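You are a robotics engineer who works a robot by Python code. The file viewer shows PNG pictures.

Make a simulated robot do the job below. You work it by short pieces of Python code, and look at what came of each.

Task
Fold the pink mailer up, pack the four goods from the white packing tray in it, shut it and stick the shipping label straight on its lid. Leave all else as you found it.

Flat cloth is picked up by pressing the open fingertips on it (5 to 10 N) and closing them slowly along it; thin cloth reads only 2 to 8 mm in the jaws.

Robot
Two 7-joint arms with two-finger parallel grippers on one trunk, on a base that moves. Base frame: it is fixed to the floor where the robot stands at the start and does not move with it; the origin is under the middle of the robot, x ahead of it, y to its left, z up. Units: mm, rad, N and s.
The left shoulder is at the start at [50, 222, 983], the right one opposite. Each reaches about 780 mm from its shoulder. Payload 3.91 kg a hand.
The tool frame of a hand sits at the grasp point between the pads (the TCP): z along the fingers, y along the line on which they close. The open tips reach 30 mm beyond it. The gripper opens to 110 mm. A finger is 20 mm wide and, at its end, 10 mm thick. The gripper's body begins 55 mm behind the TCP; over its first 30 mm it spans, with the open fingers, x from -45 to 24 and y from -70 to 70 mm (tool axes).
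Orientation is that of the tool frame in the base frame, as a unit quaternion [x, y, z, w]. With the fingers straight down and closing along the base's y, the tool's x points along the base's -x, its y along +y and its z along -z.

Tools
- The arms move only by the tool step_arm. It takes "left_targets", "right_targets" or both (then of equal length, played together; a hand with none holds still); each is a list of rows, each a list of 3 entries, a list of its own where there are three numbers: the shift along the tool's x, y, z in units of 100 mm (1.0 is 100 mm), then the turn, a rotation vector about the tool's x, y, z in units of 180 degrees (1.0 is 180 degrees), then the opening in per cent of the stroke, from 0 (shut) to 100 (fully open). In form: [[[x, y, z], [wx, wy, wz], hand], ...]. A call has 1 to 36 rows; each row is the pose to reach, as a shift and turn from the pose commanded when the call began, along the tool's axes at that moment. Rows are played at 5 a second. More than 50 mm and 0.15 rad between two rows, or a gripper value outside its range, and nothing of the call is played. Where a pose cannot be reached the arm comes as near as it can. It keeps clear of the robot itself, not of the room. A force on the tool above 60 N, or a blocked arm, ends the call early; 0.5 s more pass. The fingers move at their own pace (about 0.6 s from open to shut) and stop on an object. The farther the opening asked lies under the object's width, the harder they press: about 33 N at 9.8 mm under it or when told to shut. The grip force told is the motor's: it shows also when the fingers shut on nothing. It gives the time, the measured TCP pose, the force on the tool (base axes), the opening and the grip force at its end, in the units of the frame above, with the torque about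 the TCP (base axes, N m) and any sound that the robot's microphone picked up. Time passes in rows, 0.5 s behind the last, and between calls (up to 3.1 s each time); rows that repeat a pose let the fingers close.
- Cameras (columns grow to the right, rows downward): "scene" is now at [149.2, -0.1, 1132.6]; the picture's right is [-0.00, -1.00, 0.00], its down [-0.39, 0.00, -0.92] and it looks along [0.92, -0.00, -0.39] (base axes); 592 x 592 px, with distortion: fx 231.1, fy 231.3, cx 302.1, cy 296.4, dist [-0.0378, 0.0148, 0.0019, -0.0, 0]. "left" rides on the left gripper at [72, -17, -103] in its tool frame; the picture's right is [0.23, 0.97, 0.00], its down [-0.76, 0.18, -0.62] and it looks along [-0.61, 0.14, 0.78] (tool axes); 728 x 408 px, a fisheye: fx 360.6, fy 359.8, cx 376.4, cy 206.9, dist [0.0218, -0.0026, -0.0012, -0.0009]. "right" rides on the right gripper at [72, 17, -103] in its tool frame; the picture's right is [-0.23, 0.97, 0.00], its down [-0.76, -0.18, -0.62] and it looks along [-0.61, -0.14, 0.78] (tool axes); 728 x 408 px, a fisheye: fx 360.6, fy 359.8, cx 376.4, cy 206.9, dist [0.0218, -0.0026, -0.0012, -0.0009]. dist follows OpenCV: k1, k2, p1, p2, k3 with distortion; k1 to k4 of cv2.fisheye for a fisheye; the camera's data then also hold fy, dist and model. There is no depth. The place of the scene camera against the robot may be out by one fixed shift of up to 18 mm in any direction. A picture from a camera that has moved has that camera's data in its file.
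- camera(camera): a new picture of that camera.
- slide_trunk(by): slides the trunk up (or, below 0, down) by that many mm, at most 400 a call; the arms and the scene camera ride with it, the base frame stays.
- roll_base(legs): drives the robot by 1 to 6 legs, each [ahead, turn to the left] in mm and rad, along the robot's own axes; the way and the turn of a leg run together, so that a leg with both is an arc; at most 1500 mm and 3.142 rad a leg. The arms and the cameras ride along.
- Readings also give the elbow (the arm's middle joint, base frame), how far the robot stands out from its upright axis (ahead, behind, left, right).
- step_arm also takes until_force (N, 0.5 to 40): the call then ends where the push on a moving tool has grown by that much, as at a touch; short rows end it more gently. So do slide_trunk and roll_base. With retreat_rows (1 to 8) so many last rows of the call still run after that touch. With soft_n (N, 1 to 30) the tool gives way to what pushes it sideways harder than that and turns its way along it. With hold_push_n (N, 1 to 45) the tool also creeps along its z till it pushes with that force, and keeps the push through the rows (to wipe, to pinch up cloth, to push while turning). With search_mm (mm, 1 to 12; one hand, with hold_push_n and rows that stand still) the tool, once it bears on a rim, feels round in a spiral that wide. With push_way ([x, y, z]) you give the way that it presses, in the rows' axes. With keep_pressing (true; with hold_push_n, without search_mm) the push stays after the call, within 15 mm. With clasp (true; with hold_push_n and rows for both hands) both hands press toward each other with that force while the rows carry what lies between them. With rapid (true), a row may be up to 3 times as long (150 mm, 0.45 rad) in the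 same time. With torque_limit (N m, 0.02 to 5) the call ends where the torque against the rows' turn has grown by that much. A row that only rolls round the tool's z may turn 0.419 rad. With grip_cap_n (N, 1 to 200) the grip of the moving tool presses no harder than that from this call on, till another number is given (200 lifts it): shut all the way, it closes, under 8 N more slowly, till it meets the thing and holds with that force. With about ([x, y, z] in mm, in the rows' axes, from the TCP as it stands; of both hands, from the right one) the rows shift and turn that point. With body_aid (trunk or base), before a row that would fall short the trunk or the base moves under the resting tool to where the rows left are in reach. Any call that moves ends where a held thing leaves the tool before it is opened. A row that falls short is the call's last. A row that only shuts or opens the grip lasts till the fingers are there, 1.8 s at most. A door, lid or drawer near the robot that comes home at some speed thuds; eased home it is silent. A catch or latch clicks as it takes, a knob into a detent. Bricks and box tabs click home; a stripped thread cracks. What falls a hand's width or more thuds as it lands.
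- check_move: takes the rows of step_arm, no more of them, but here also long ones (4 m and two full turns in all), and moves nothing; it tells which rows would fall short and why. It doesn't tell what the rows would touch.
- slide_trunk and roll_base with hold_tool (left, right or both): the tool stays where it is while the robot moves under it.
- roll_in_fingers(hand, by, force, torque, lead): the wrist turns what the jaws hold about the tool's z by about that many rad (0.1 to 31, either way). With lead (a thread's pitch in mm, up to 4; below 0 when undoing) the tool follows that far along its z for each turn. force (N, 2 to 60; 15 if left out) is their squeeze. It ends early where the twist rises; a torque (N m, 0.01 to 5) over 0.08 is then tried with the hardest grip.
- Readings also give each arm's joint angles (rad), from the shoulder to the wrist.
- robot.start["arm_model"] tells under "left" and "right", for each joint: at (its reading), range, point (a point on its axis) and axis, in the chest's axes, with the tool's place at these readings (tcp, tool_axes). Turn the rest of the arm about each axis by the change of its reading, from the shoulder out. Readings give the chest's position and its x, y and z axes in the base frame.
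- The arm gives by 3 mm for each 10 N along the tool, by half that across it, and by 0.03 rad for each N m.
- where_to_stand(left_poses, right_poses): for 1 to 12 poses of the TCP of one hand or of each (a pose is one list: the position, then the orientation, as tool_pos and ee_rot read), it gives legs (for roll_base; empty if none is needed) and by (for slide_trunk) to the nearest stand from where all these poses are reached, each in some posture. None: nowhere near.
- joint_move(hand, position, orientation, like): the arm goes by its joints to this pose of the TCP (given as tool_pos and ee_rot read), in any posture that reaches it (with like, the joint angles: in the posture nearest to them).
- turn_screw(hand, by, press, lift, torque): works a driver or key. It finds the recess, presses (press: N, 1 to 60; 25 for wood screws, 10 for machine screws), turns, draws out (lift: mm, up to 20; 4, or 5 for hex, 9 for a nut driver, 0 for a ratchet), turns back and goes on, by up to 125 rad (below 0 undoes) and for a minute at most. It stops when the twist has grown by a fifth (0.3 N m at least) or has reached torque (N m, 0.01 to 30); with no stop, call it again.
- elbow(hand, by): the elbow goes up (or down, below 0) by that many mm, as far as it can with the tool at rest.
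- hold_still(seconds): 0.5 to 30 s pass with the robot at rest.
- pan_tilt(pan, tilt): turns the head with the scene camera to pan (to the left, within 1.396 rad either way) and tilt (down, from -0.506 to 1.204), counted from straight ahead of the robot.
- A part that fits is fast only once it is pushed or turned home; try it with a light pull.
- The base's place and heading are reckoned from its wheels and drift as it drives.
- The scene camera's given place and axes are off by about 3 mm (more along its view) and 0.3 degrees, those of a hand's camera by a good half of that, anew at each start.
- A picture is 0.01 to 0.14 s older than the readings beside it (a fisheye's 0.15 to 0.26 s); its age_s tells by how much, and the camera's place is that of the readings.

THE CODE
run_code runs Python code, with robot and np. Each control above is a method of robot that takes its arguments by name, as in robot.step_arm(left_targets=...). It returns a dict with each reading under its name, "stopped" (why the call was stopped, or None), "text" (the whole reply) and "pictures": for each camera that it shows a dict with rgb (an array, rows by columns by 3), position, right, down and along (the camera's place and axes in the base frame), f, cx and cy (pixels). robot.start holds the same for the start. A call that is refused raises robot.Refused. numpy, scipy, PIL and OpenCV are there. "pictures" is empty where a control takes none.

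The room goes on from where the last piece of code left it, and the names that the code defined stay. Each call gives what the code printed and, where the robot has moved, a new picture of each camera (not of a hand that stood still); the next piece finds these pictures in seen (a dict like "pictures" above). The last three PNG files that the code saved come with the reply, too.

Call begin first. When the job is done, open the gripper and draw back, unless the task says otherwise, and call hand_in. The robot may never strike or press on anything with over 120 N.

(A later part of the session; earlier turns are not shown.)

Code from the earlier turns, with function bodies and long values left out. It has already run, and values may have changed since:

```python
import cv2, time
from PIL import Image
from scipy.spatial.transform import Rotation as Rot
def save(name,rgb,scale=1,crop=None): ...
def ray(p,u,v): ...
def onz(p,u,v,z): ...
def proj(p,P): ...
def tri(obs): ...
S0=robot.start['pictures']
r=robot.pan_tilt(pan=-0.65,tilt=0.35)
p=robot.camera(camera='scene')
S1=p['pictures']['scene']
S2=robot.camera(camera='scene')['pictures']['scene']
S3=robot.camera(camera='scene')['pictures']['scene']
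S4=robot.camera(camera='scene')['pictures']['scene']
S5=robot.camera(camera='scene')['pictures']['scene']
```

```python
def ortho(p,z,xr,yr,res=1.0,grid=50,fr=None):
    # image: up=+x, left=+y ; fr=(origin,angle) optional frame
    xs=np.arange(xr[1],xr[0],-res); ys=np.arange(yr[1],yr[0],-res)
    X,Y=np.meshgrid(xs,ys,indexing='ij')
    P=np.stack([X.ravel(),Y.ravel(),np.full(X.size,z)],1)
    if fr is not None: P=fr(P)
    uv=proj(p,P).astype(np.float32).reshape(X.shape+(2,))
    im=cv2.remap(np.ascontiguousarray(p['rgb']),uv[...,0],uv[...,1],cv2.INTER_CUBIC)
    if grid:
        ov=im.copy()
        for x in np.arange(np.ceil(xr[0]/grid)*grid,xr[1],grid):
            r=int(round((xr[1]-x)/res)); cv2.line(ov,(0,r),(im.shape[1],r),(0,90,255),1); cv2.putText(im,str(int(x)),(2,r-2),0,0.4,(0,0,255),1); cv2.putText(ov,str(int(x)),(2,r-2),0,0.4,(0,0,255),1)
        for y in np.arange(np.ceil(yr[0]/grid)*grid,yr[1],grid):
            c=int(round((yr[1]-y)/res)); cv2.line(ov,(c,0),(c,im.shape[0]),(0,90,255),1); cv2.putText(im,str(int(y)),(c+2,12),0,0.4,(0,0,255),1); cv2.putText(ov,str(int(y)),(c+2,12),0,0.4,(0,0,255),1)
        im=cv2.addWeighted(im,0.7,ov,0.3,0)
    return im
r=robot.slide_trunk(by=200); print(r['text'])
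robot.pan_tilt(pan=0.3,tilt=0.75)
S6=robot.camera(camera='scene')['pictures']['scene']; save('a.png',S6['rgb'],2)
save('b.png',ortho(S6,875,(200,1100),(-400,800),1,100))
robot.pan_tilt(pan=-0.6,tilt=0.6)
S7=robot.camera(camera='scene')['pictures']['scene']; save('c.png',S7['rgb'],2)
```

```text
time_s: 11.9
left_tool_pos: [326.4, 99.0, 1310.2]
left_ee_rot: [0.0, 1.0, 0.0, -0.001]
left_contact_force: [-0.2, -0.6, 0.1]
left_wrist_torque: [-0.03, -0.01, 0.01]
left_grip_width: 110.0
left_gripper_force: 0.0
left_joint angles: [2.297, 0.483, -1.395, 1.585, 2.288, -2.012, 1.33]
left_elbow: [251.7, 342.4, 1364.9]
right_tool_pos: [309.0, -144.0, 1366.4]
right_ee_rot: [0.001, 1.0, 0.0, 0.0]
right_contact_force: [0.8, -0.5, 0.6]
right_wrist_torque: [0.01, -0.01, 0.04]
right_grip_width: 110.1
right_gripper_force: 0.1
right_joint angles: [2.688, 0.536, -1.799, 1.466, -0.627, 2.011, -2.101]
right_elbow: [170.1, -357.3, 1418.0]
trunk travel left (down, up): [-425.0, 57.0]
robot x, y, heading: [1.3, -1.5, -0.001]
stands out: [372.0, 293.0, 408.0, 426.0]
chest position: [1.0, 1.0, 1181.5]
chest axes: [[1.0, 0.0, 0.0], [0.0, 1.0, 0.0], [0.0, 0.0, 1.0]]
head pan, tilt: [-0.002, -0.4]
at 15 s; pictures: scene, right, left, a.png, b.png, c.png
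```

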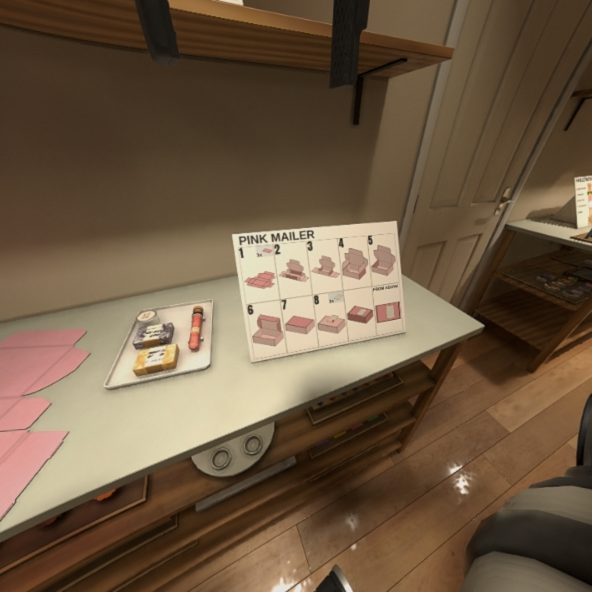

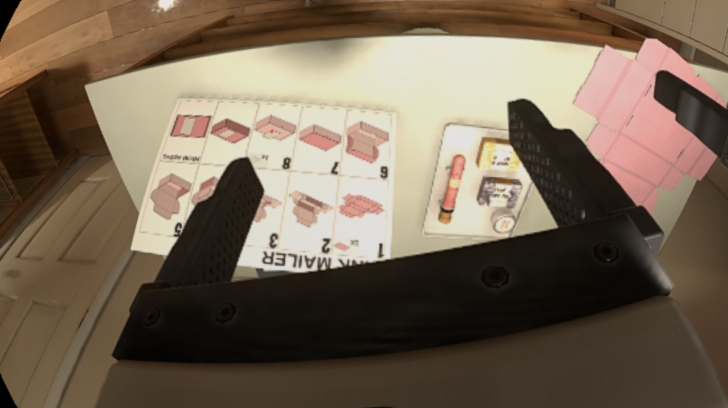

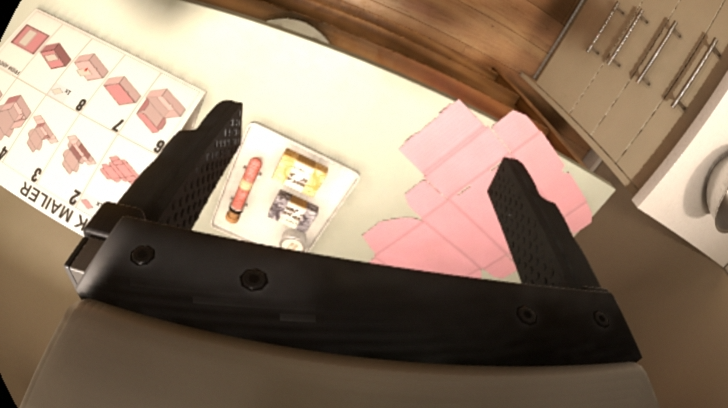

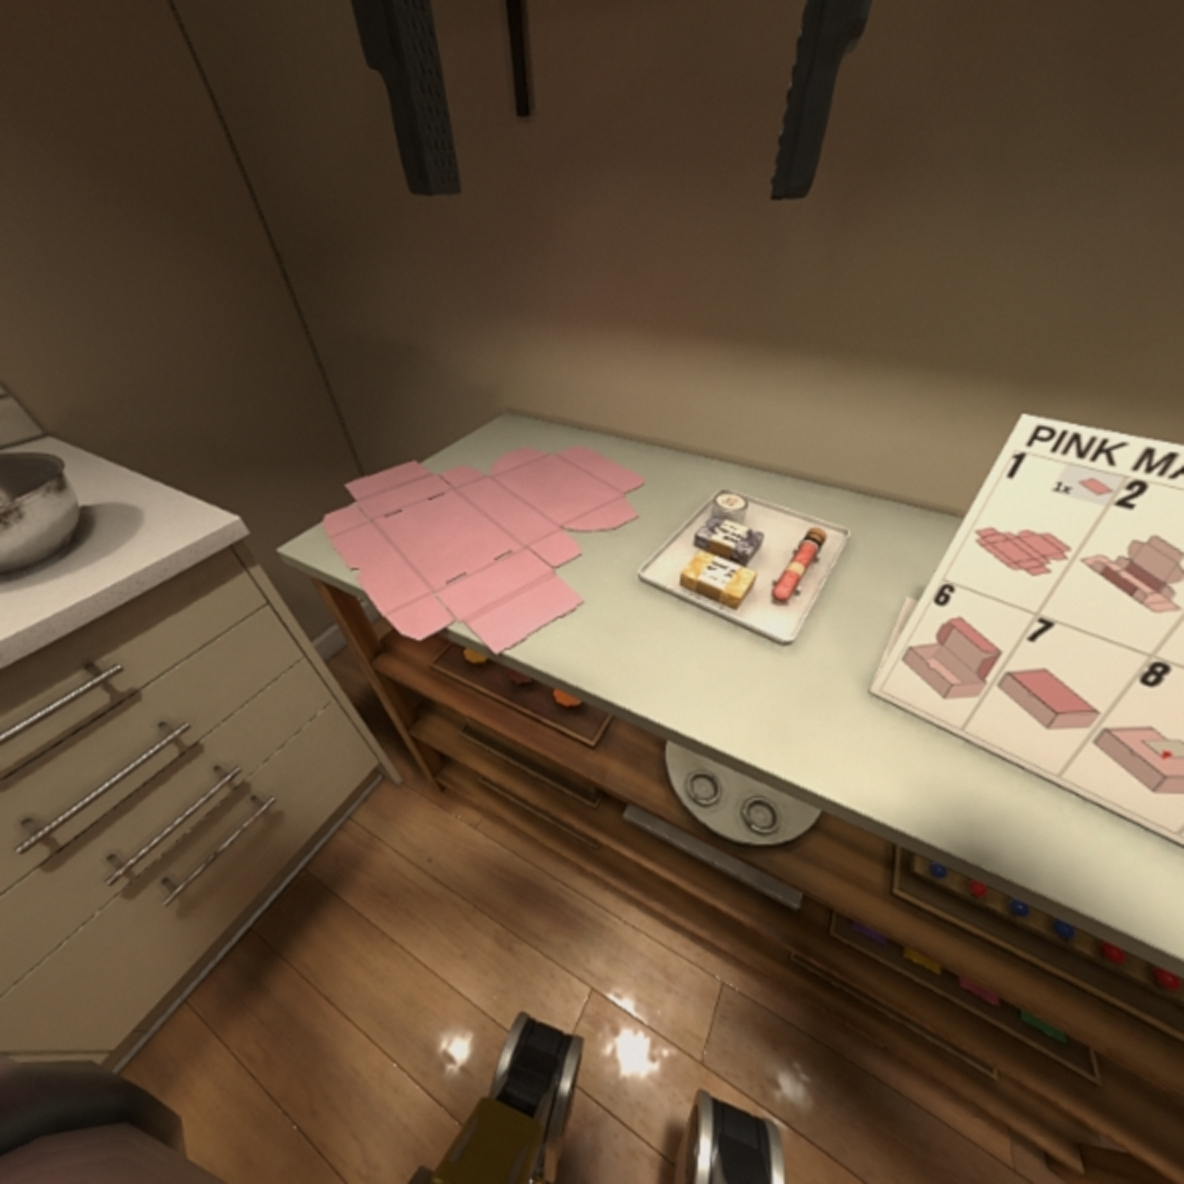

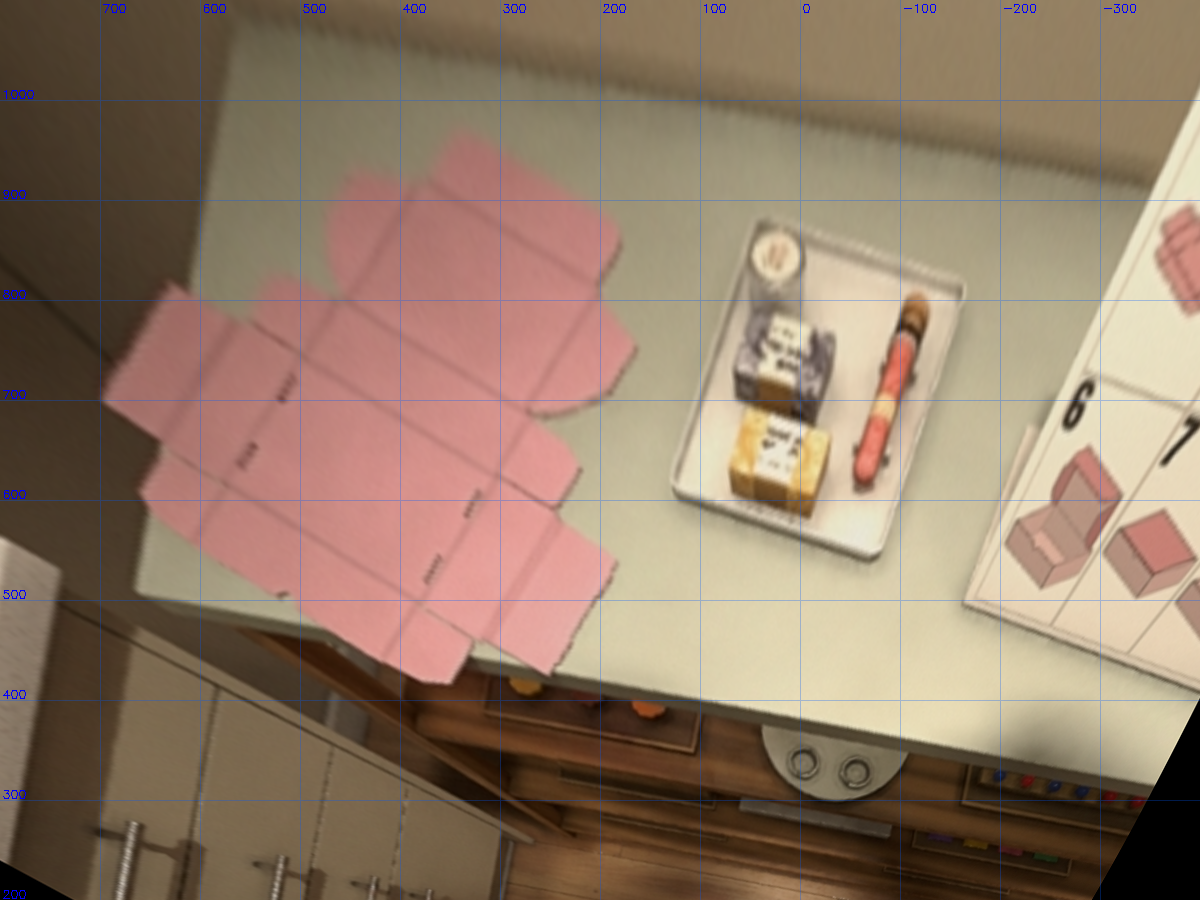

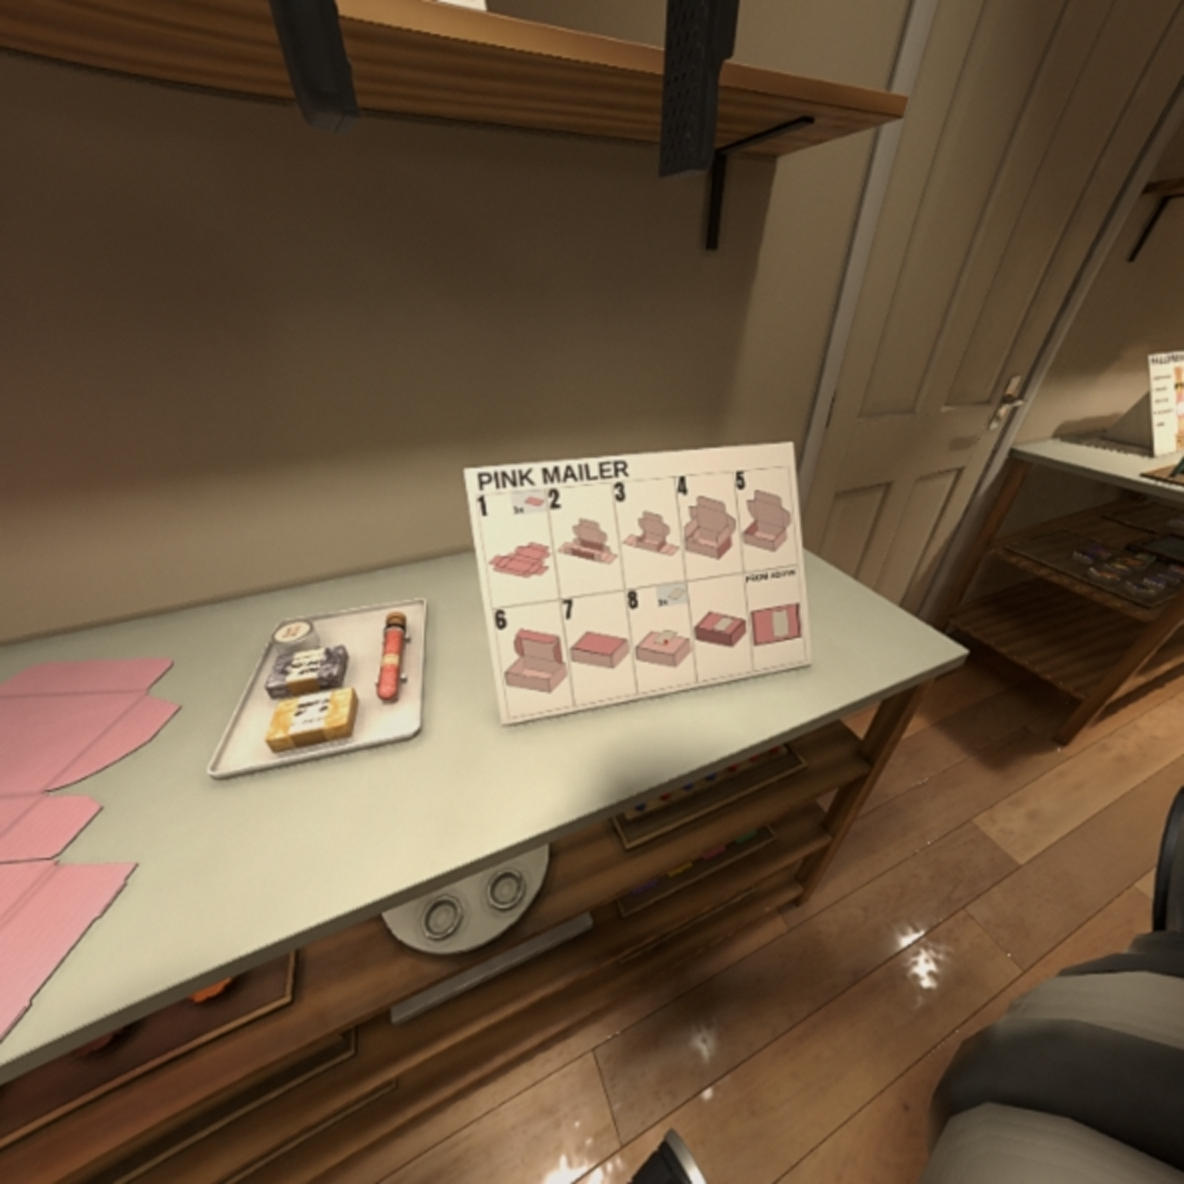

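```python
print('shelf corner',tri([(S1,417,82),(S7,453,52)]))
print('board TL',tri([(S1,209,214),(S7,232,234),(S0['scene'],411,199),(S6,511,207)]))
print('board TR',tri([(S1,388,214),(S7,396,221),(seen['right'],131,251)]))
AM=robot.start['arm_model']
ST={}
CMD={}
GR={'left':100,'right':100}
def upd(r):
    for k,v in r.items():
        if k not in('pictures',): ST[k]=v
    return r
def meas(h): return np.array(ST[h+'_tool_pos'],float),Rot.from_quat(ST[h+'_ee_rot'])
def sync(hs=('left','right')):
    for h in hs: CMD[h]=meas(h)
def brief(r=None):
    r=r or ST
    s='t=%.1f stopped=%s'%(r['time_s'],r.get('stopped'))
    for h in('left','right'):
        if h+'_tool_pos' in r:
            s+='\n  %s p=%s F=%s T=%s w=%s gf=%s q=%s'%(h[0],r[h+'_tool_pos'],r[h+'_contact_force'],r[h+'_wrist_torque'],r[h+'_grip_width'],r[h+'_gripper_force'],np.round(r[h+'_joint angles'],2).tolist())
    known=('time_s','left_','right_','trunk travel','robot x','stands out','chest','head pan')
    for l in r['text'].split('\n'):
        if not l.startswith(known): s+='\n  >>'+l
    print(s)
upd(robot.hold_still(seconds=0.5)); sync(); brief()
def fk(h,q,full=False):
    m=AM[h]; R=np.eye(3); t=np.zeros(3); pts=[];ax=[]
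    for i in range(7):
        a=np.array(m['axis'][i]);a=a/np.linalg.norm(a); c=np.array(m['point'][i])
        pts.append(R@c+t); ax.append(R@a)
        Ri=Rot.from_rotvec(a*(q[i]-m['at'][i])).as_matrix()
        t=t+R@(c-Ri@c); R=R@Ri
    p=R@np.array(m['tcp'])+t; Rt=R@np.array(m['tool_axes']).T
    if full: return p,Rt,np.array(pts),np.array(ax)
    return p,Rt
def chest(): return np.array(ST['chest position'],float),np.array(ST['chest axes'],float).T
for h in('left','right'):
    p,R=fk(h,ST[h+'_joint angles']); c,C=chest(); print(C@p+c,ST[h+'_tool_pos'])
print(fk('left',np.zeros(7),True))
```

```text
shelf corner (array([ 587.64 , -837.895, 1501.979]), [0.5, 0.6])
board TL (array([ 633.544, -213.423, 1135.358]), [0.3, 0.6, 0.1, 0.6])
board TR (array([ 486.123, -596.189, 1135.266]), [3.2, 2.1, 7.3])
t=15.8 stopped=None
  l p=[326.3, 98.8, 1310.7] F=[0.5, 0.9, -0.5] T=[0.01, 0.02, 0.04] w=110.0 gf=0.1 q=[2.3, 0.48, -1.39, 1.58, 2.29, -2.01, 1.33]
  r p=[308.3, -144.0, 1366.3] F=[0.1, 0.0, -0.5] T=[0.01, -0.04, 0.01] w=110.1 gf=0.0 q=[2.69, 0.53, -1.8, 1.46, -0.63, 2.01, -2.1]
[ 327.682   99.82  1311.046] [326.3, 98.8, 1310.7]
[ 309.872 -143.426 1366.817] [308.3, -144.0, 1366.3]
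(array([  49.952,  222.254, -775.699]), array([[-1.,  0.,  0.],
       [ 0.,  1., -0.],
       [-0., -0., -1.]]), array([[  50.   ,  157.8  ,    0.   ],
       [  50.   ,  222.2  ,    0.   ],
       [  49.956,  222.232,  -89.275],
       [  69.946,  222.336, -297.639],
       [  49.935,  222.275, -389.854],
       [  49.947,  222.258, -585.699],
       [  49.948,  222.257, -640.699]]), array([[ 0., -1.,  0.],
       [ 1.,  0.,  0.],
       [-0., -0.,  1.],
       [-0., -1., -0.],
       [ 0., -0.,  1.],
       [-0., -1.,  0.],
       [-0.,  0.,  1.]]))
at 16 s; pictures: scene
```

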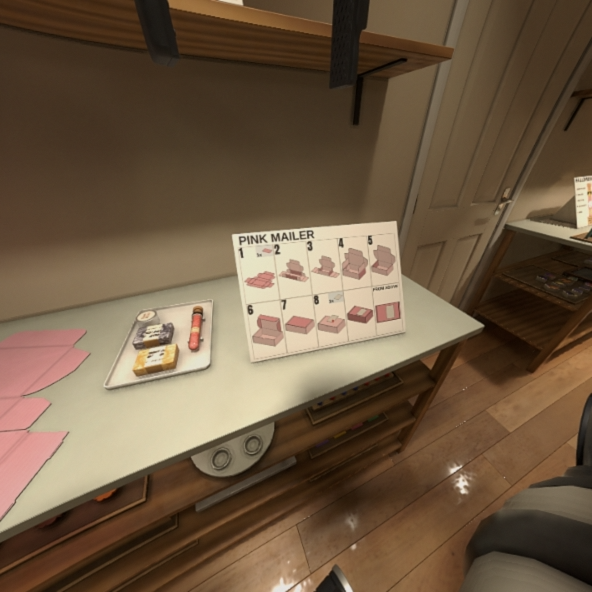

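```python
from scipy.spatial.transform import Slerp
def Rz(a): return Rot.from_rotvec([0,0,a])
def Rx(a): return Rot.from_rotvec([a,0,0])
def Ry(a): return Rot.from_rotvec([0,a,0])
D=np.pi/180
DOWN=Rot.from_quat([0,1,0,0])
def ori(z,y):
    z=np.array(z,float);z/=np.linalg.norm(z); y=np.array(y,float); y=y-z*(y@z); y/=np.linalg.norm(y)
    return Rot.from_matrix(np.stack([np.cross(y,z),y,z],1))
def interp(a,b,s):
    return a[0]+(b[0]-a[0])*s, a[1]*Rot.from_rotvec((a[1].inv()*b[1]).as_rotvec()*s)
def rows_for(h,poses):
    p0,R0=CMD[h]; out=[]
    for p,R,g in poses:
        out.append([(R0.inv().apply(p-p0)/100).tolist(),((R0.inv()*R).as_rotvec()/np.pi).tolist(),float(np.clip(g,0,100))])
    return out
def expand(ways,mm=30,rad=0.1):
    # ways: dict h-> list of (p,R,g) equal length
    n=len(next(iter(ways.values()))); out={h:[] for h in ways}; cur={h:(CMD[h][0],CMD[h][1],GR[h]) for h in ways}
    for i in range(n):
        k=1; nx={}
        for h in ways:
            w=ways[h][i]
            p=cur[h][0] if w[0] is None else np.array(w[0],float); R=cur[h][1] if (len(w)<2 or w[1] is None) else w[1]; g=cur[h][2] if (len(w)<3 or w[2] is None) else w[2]
            nx[h]=(p,R,g)
            k=max(k,int(np.ceil(np.linalg.norm(p-cur[h][0])/mm-1e-6)),int(np.ceil((cur[h][1].inv()*R).magnitude()/rad-1e-6)))
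        for h in ways:
            for j in range(1,k+1):
                p,R=interp(cur[h],nx[h],j/k); out[h].append((p,R,cur[h][2]+(nx[h][2]-cur[h][2])*j/k))
            cur[h]=nx[h]
    return out
def move(left=None,right=None,mm=30,rad=0.1,quiet=False,chunk=36,**kw):
    ways={h:w for h,w in(('left',left),('right',right)) if w is not None}
    ex=expand(ways,mm,rad); n=len(next(iter(ex.values()))); i=0
    while i<n:
        j=min(n,i+chunk)
        # keep each call's turn under ~170 deg
        for h in ex:
            for k in range(i,j):
                if (CMD[h][1].inv()*ex[h][k][1]).magnitude()>2.8: j=max(k,i+1);break
        args={h+'_targets':rows_for(h,ex[h][i:j]) for h in ex}
        r=upd(robot.step_arm(**args,**kw))
        for h in ex: GR[h]=ex[h][j-1][2]
        if r['stopped'] or any(k in kw for k in('soft_n','hold_push_n')):
            sync(list(ex)); 
            if r['stopped']: break
        else:
            for h in ex: CMD[h]=ex[h][j-1][:2]
        i=j
    for h in ex:
        m=meas(h); e=np.linalg.norm(m[0]-CMD[h][0]); ea=(m[1].inv()*CMD[h][1]).magnitude()
        if e>3 or ea>0.03: print('  ! %s off cmd by %s mm %.3f rad'%(h,np.round(m[0]-CMD[h][0],1),ea))
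    if not quiet or r['stopped']: brief(r)
    return r
def check(left=None,right=None):
    ways={h:w for h,w in(('left',left),('right',right)) if w is not None}
    a={h+'_targets':rows_for(h,[(np.array(w[0],float),w[1],GR[h]) for w in ways[h]]) for h in ways}
    r=robot.check_move(**a); print(r['text']); return r
def cam(c): return robot.camera(camera=c)['pictures'][c]
check(right=[([480,-400,1270],Rz(-0.3)*DOWN)])
```

```text
every row is in reach
at 16 s; pictures: scene
```

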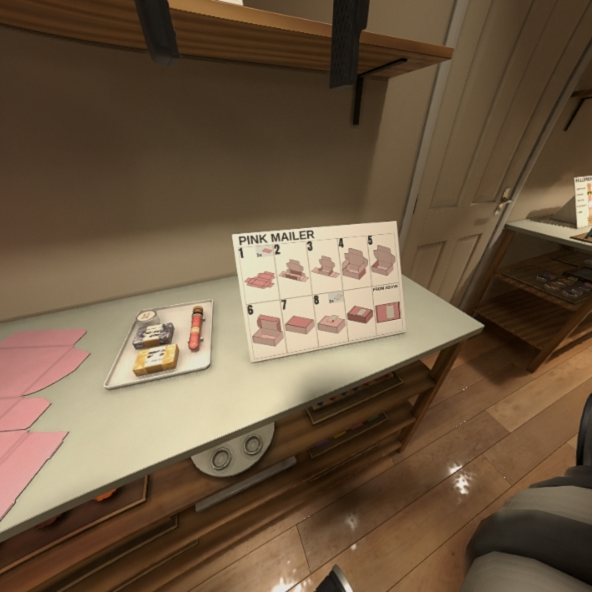

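```python
R1=Rz(-1.2)*Ry(-0.4)*DOWN
check(right=[([480,-100,1250],Rz(-0.6)*DOWN),([680,-120,1200],R1)])
move(right=[([480,-100,1250],Rz(-0.6)*DOWN),([680,-120,1200],R1)])
save('a.png',cam('right')['rgb'][::-1,::-1],2)
```

```text
right hand would fall short: row 2 (row 2: joint 4 at its end (1 is at the shoulder); short by 92.0 mm and 0.332 rad; no clear posture reaches the last pose from here; it does with the base 200.0 mm ahead and 0.0 to the left; with body_aid the robot looks for a place from which the rows are in reach)
  ! right off cmd by [-88.1   8.1  22.4] mm 0.321 rad
t=18.9 stopped=None
  l p=[327.3, 98.8, 1311.9] F=[0.2, 0.6, 0.3] T=[-0.03, 0.01, -0.04] w=110.0 gf=0.1 q=[2.3, 0.48, -1.4, 1.59, 2.29, -2.01, 1.33]
  r p=[591.9, -111.9, 1222.4] F=[-0.2, -0.6, 0.2] T=[-0.01, -0.01, -0.01] w=110.1 gf=0.1 q=[2.0, -0.22, -2.2, 0.09, -1.04, 1.88, -1.98]
  >>right hand out of reach, approached as far as the arm can: row 13 (row 13: the arm is stretched; short by 15.0 mm and 0.052 rad)
  >>right joints allow a turn about the tool's z of: [4.887, -1.047]
at 19 s; pictures: scene, right, a.png
```

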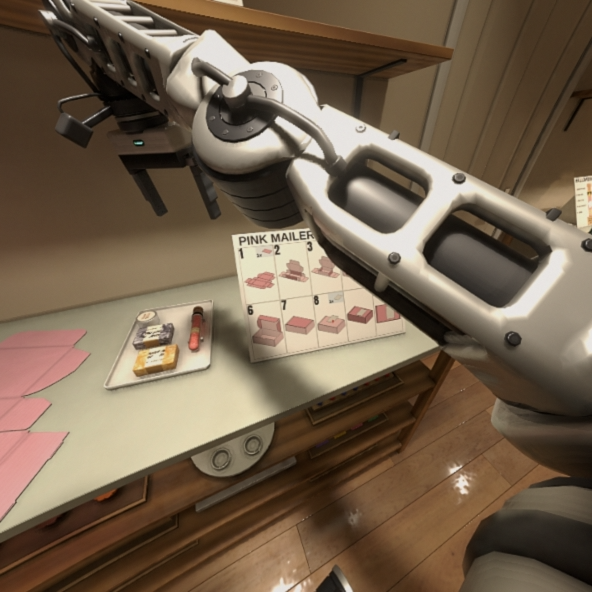

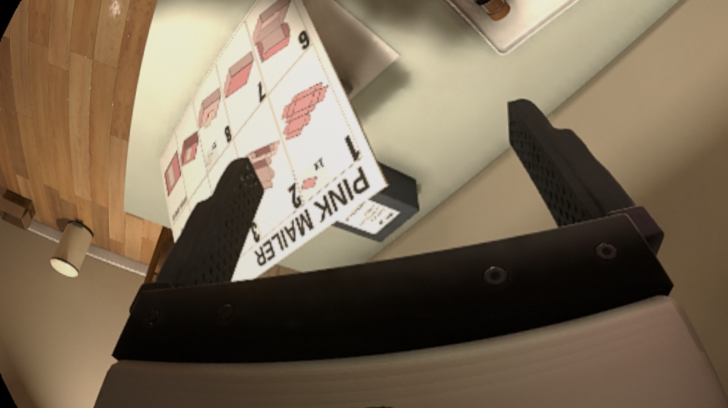

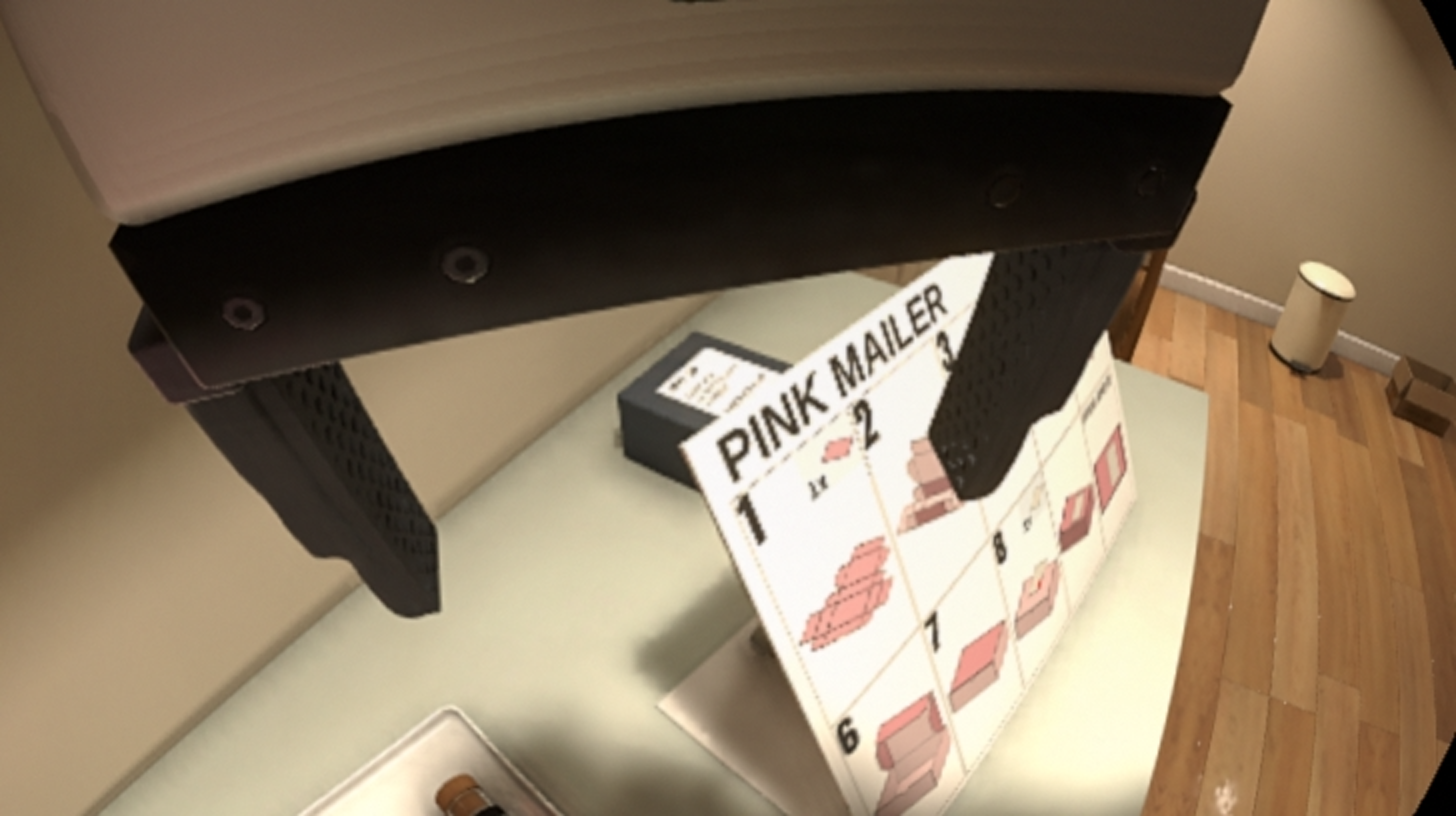

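```python
sync()
def check(left=None,right=None):
    ways={h:w for h,w in(('left',left),('right',right)) if w is not None}
    a={h+'_targets':rows_for(h,[(np.array(w[0],float),w[1],GR[h]) for w in ways[h]]) for h in ways}
    r=robot.check_move(**a); ok='every row is in reach' in r['text']
    if not ok: print('CHECK:',r['text'])
    return ok
CAMP={'left':np.array([72,-17,-103.]),'right':np.array([72,17,-103.])}
BL=np.array([497,-160,875.]);BR=np.array([350,-542,875.]);TL=np.array([633.5,-213.4,1135.4])
bu=(BR-BL);bv=(TL-BL);bn=np.cross(bu,bv);bn/=np.linalg.norm(bn); print(bn)
Rb=Rz(-0.366)*Ry(-36*D)*DOWN
print(Rb.as_matrix())
def boardpose(a,b,d=210):
    c=BL+a*bu+b*bv+bn*d
    return c-Rb.apply(CAMP['right'])
def boardimg(p,a0=0,a1=1,b0=0,b1=1,res=0.3):
    A,B=np.meshgrid(np.arange(a0,a1,res/409),np.arange(b1,b0,-res/298))
    P=BL+A.ravel()[:,None]*bu+B.ravel()[:,None]*bv
    uv=proj(p,P).astype(np.float32).reshape(A.shape+(2,))
    return cv2.remap(np.ascontiguousarray(p['rgb']),uv[...,0],uv[...,1],cv2.INTER_CUBIC)
w=[([450,-150,1260],Rz(-0.5)*DOWN),([400,-230,1220],Rb),(boardpose(0.3,0.65),Rb)]
print(w[-1][0])
if check(right=w):
    move(right=w); B1=cam('right'); save('a.png',boardimg(B1,-0.05,0.8,0.1,1.05))
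```

```text
[-0.813  0.313  0.491]
[[-0.755  0.358  0.549]
 [ 0.29   0.934 -0.21 ]
 [-0.588  0.    -0.809]]
[ 475.672 -301.974 1106.258]
t=23.4 stopped=None
  l p=[327.5, 99.3, 1311.8] F=[-0.3, -0.1, 0.1] T=[0.0, -0.01, 0.01] w=110.0 gf=0.1 q=[2.3, 0.48, -1.39, 1.58, 2.29, -2.01, 1.33]
  r p=[475.9, -302.0, 1107.4] F=[-0.6, 0.0, -0.2] T=[0.02, 0.01, -0.02] w=110.1 gf=0.0 q=[2.32, 1.05, -2.18, 2.07, -1.85, 1.31, -1.77]
  >>right joints allow a turn about the tool's z of: [4.712, -1.222]
at 23 s; pictures: scene, right, a.png
```

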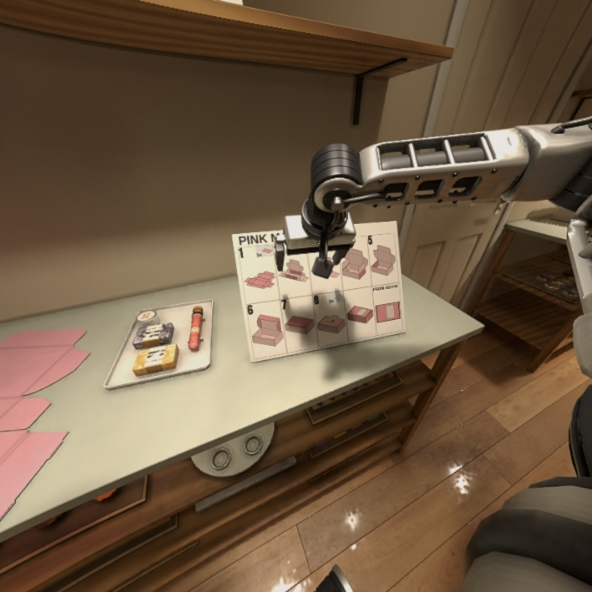

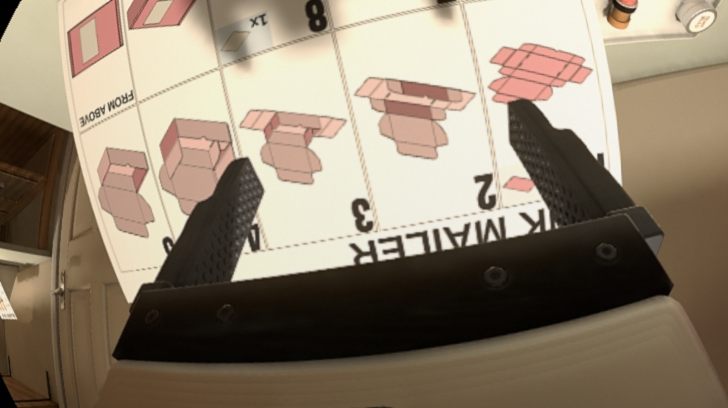

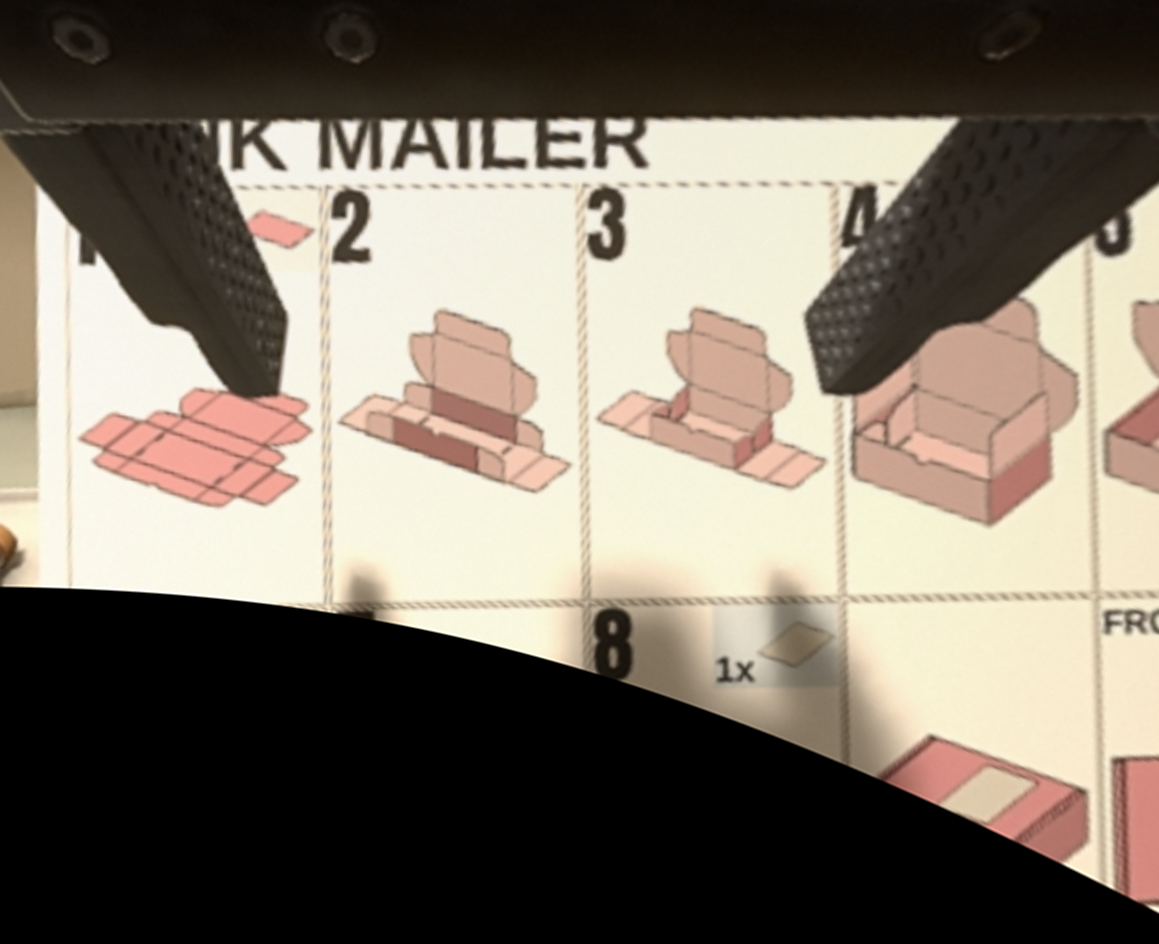

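```python
for nm,(a,b) in zip('abc',[(0.72,0.6),(0.72,0.2),(0.2,0.2)]):
    w=[(boardpose(a,b),Rb)]
    print(w[0][0])
    if check(right=w):
        move(right=w,quiet=True); B=cam('right'); save(nm+'.png',boardimg(B,a-0.3,a+0.32,b-0.22,b+0.33,0.2))
```

```text
[ 407.107 -459.744 1093.238]
[ 352.507 -438.384  989.078]
[ 428.947 -239.744  989.078]
at 28 s; pictures: scene, right, a.png, b.png, c.png
```

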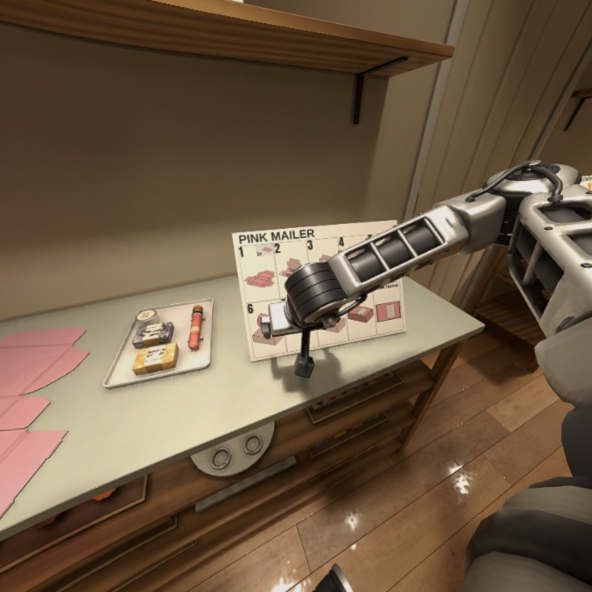

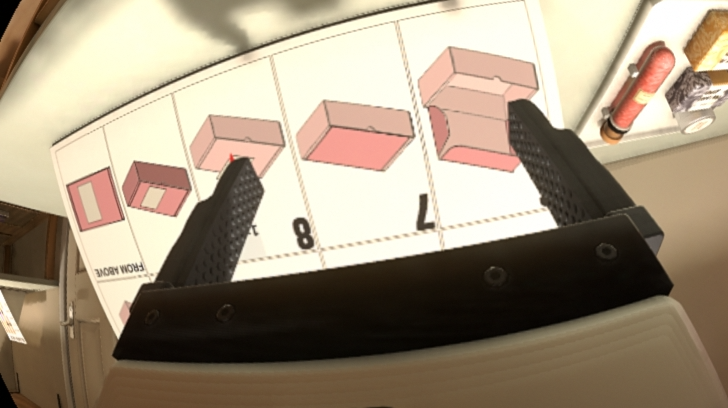

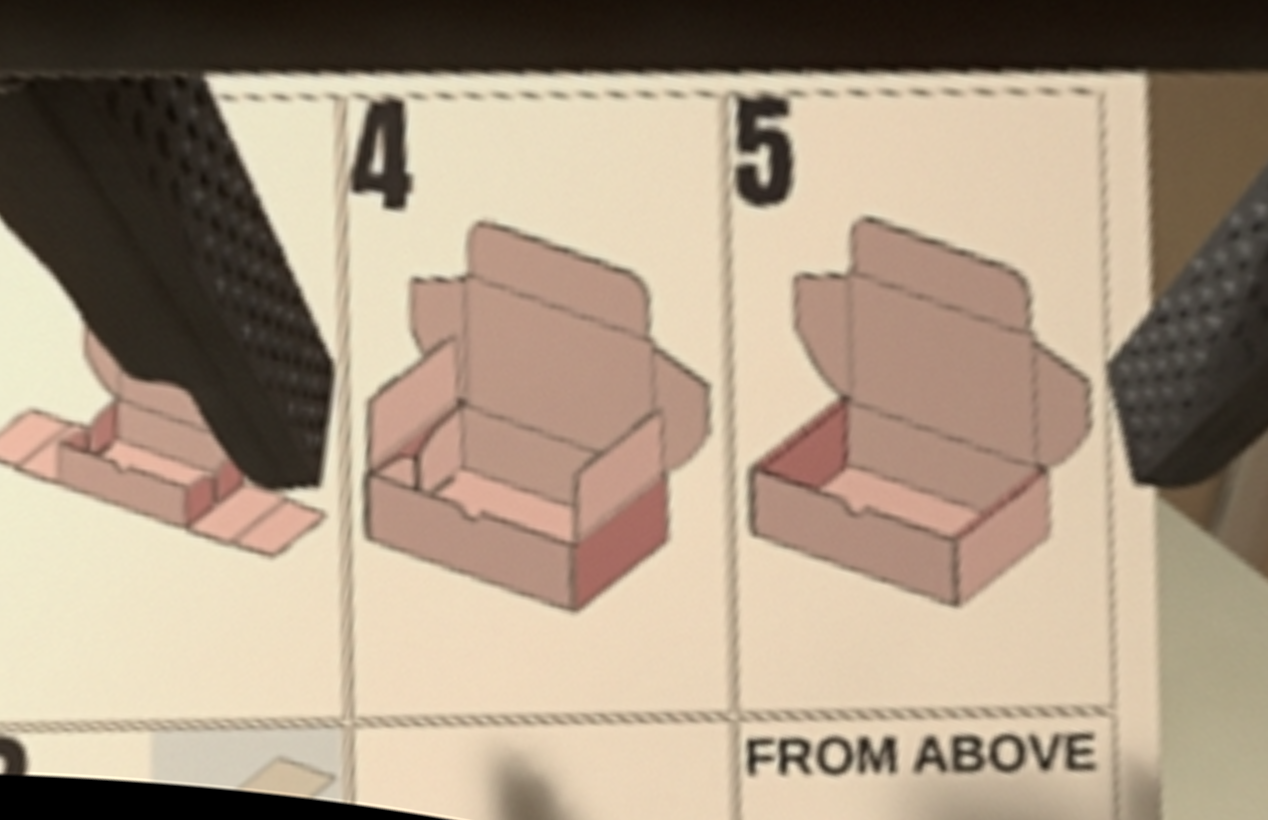

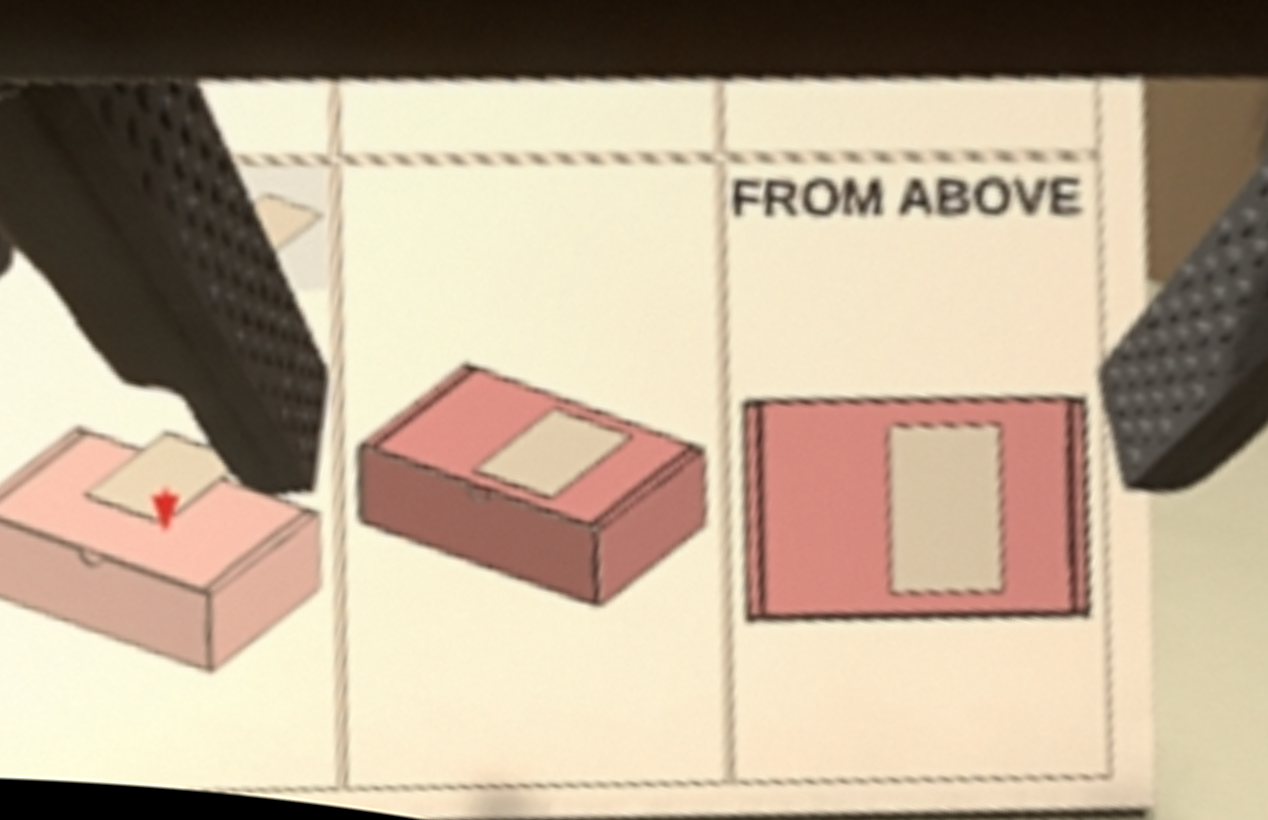

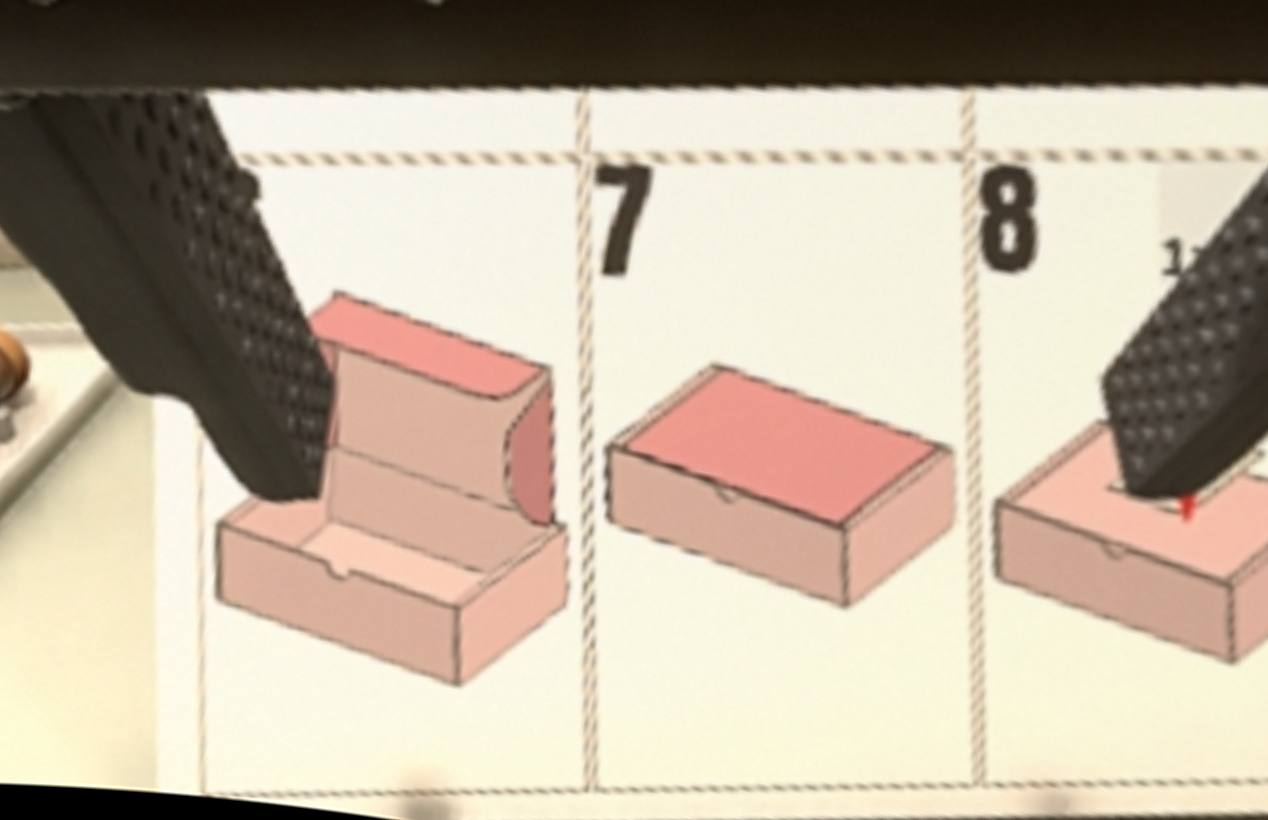

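```python
w=[([330,-230,1100],Rb),([300,-200,1130],DOWN)]
if check(right=w): move(right=w)
print('counter corner',tri([(S4,227,230),(S6,121,259)]))
print('counter back',tri([(S4,174,204),(S6,24,218)]))
print('table FL',tri([(S4,236,248),(S6,139,275),(S0['left'],662,252)]))
print('table BL',tri([(S4,358,219),(S6,254,206)]))
print('table FR',tri([(S1,499,326),(S7,484,326),(S0['right'],22,128)]))
robot.pan_tilt(pan=1.2,tilt=0.9)
S8=cam('scene'); save('a.png',S8['rgb'],2)
robot.pan_tilt(pan=0,tilt=1.2)
S9=cam('scene'); save('b.png',S9['rgb'],2)
print(ST['stands out'])
```

```text
CHECK: right hand would fall short: row 1, 2 (row 1: joint 4 at its end (1 is at the shoulder); short by 60.0 mm and 0.0 rad; another posture of the arm reaches the last pose; with body_aid the robot looks for a place from which the rows are in reach)
counter corner (array([513.75 , 704.262, 919.916]), [0.2, 0.2])
counter back (array([ 630.838, 1329.402,  915.976]), [0.5, 0.7])
table FL (array([504.132, 653.762, 875.876]), [0.1, 0.7, 1.2])
table BL (array([1083.579,  555.369,  874.85 ]), [0.0, 0.0])
table FR (array([ 236.057, -751.626,  876.252]), [2.3, 2.7, 5.7])
[476.0, 293.0, 407.0, 523.0]
at 34 s; pictures: scene, a.png, b.png
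```

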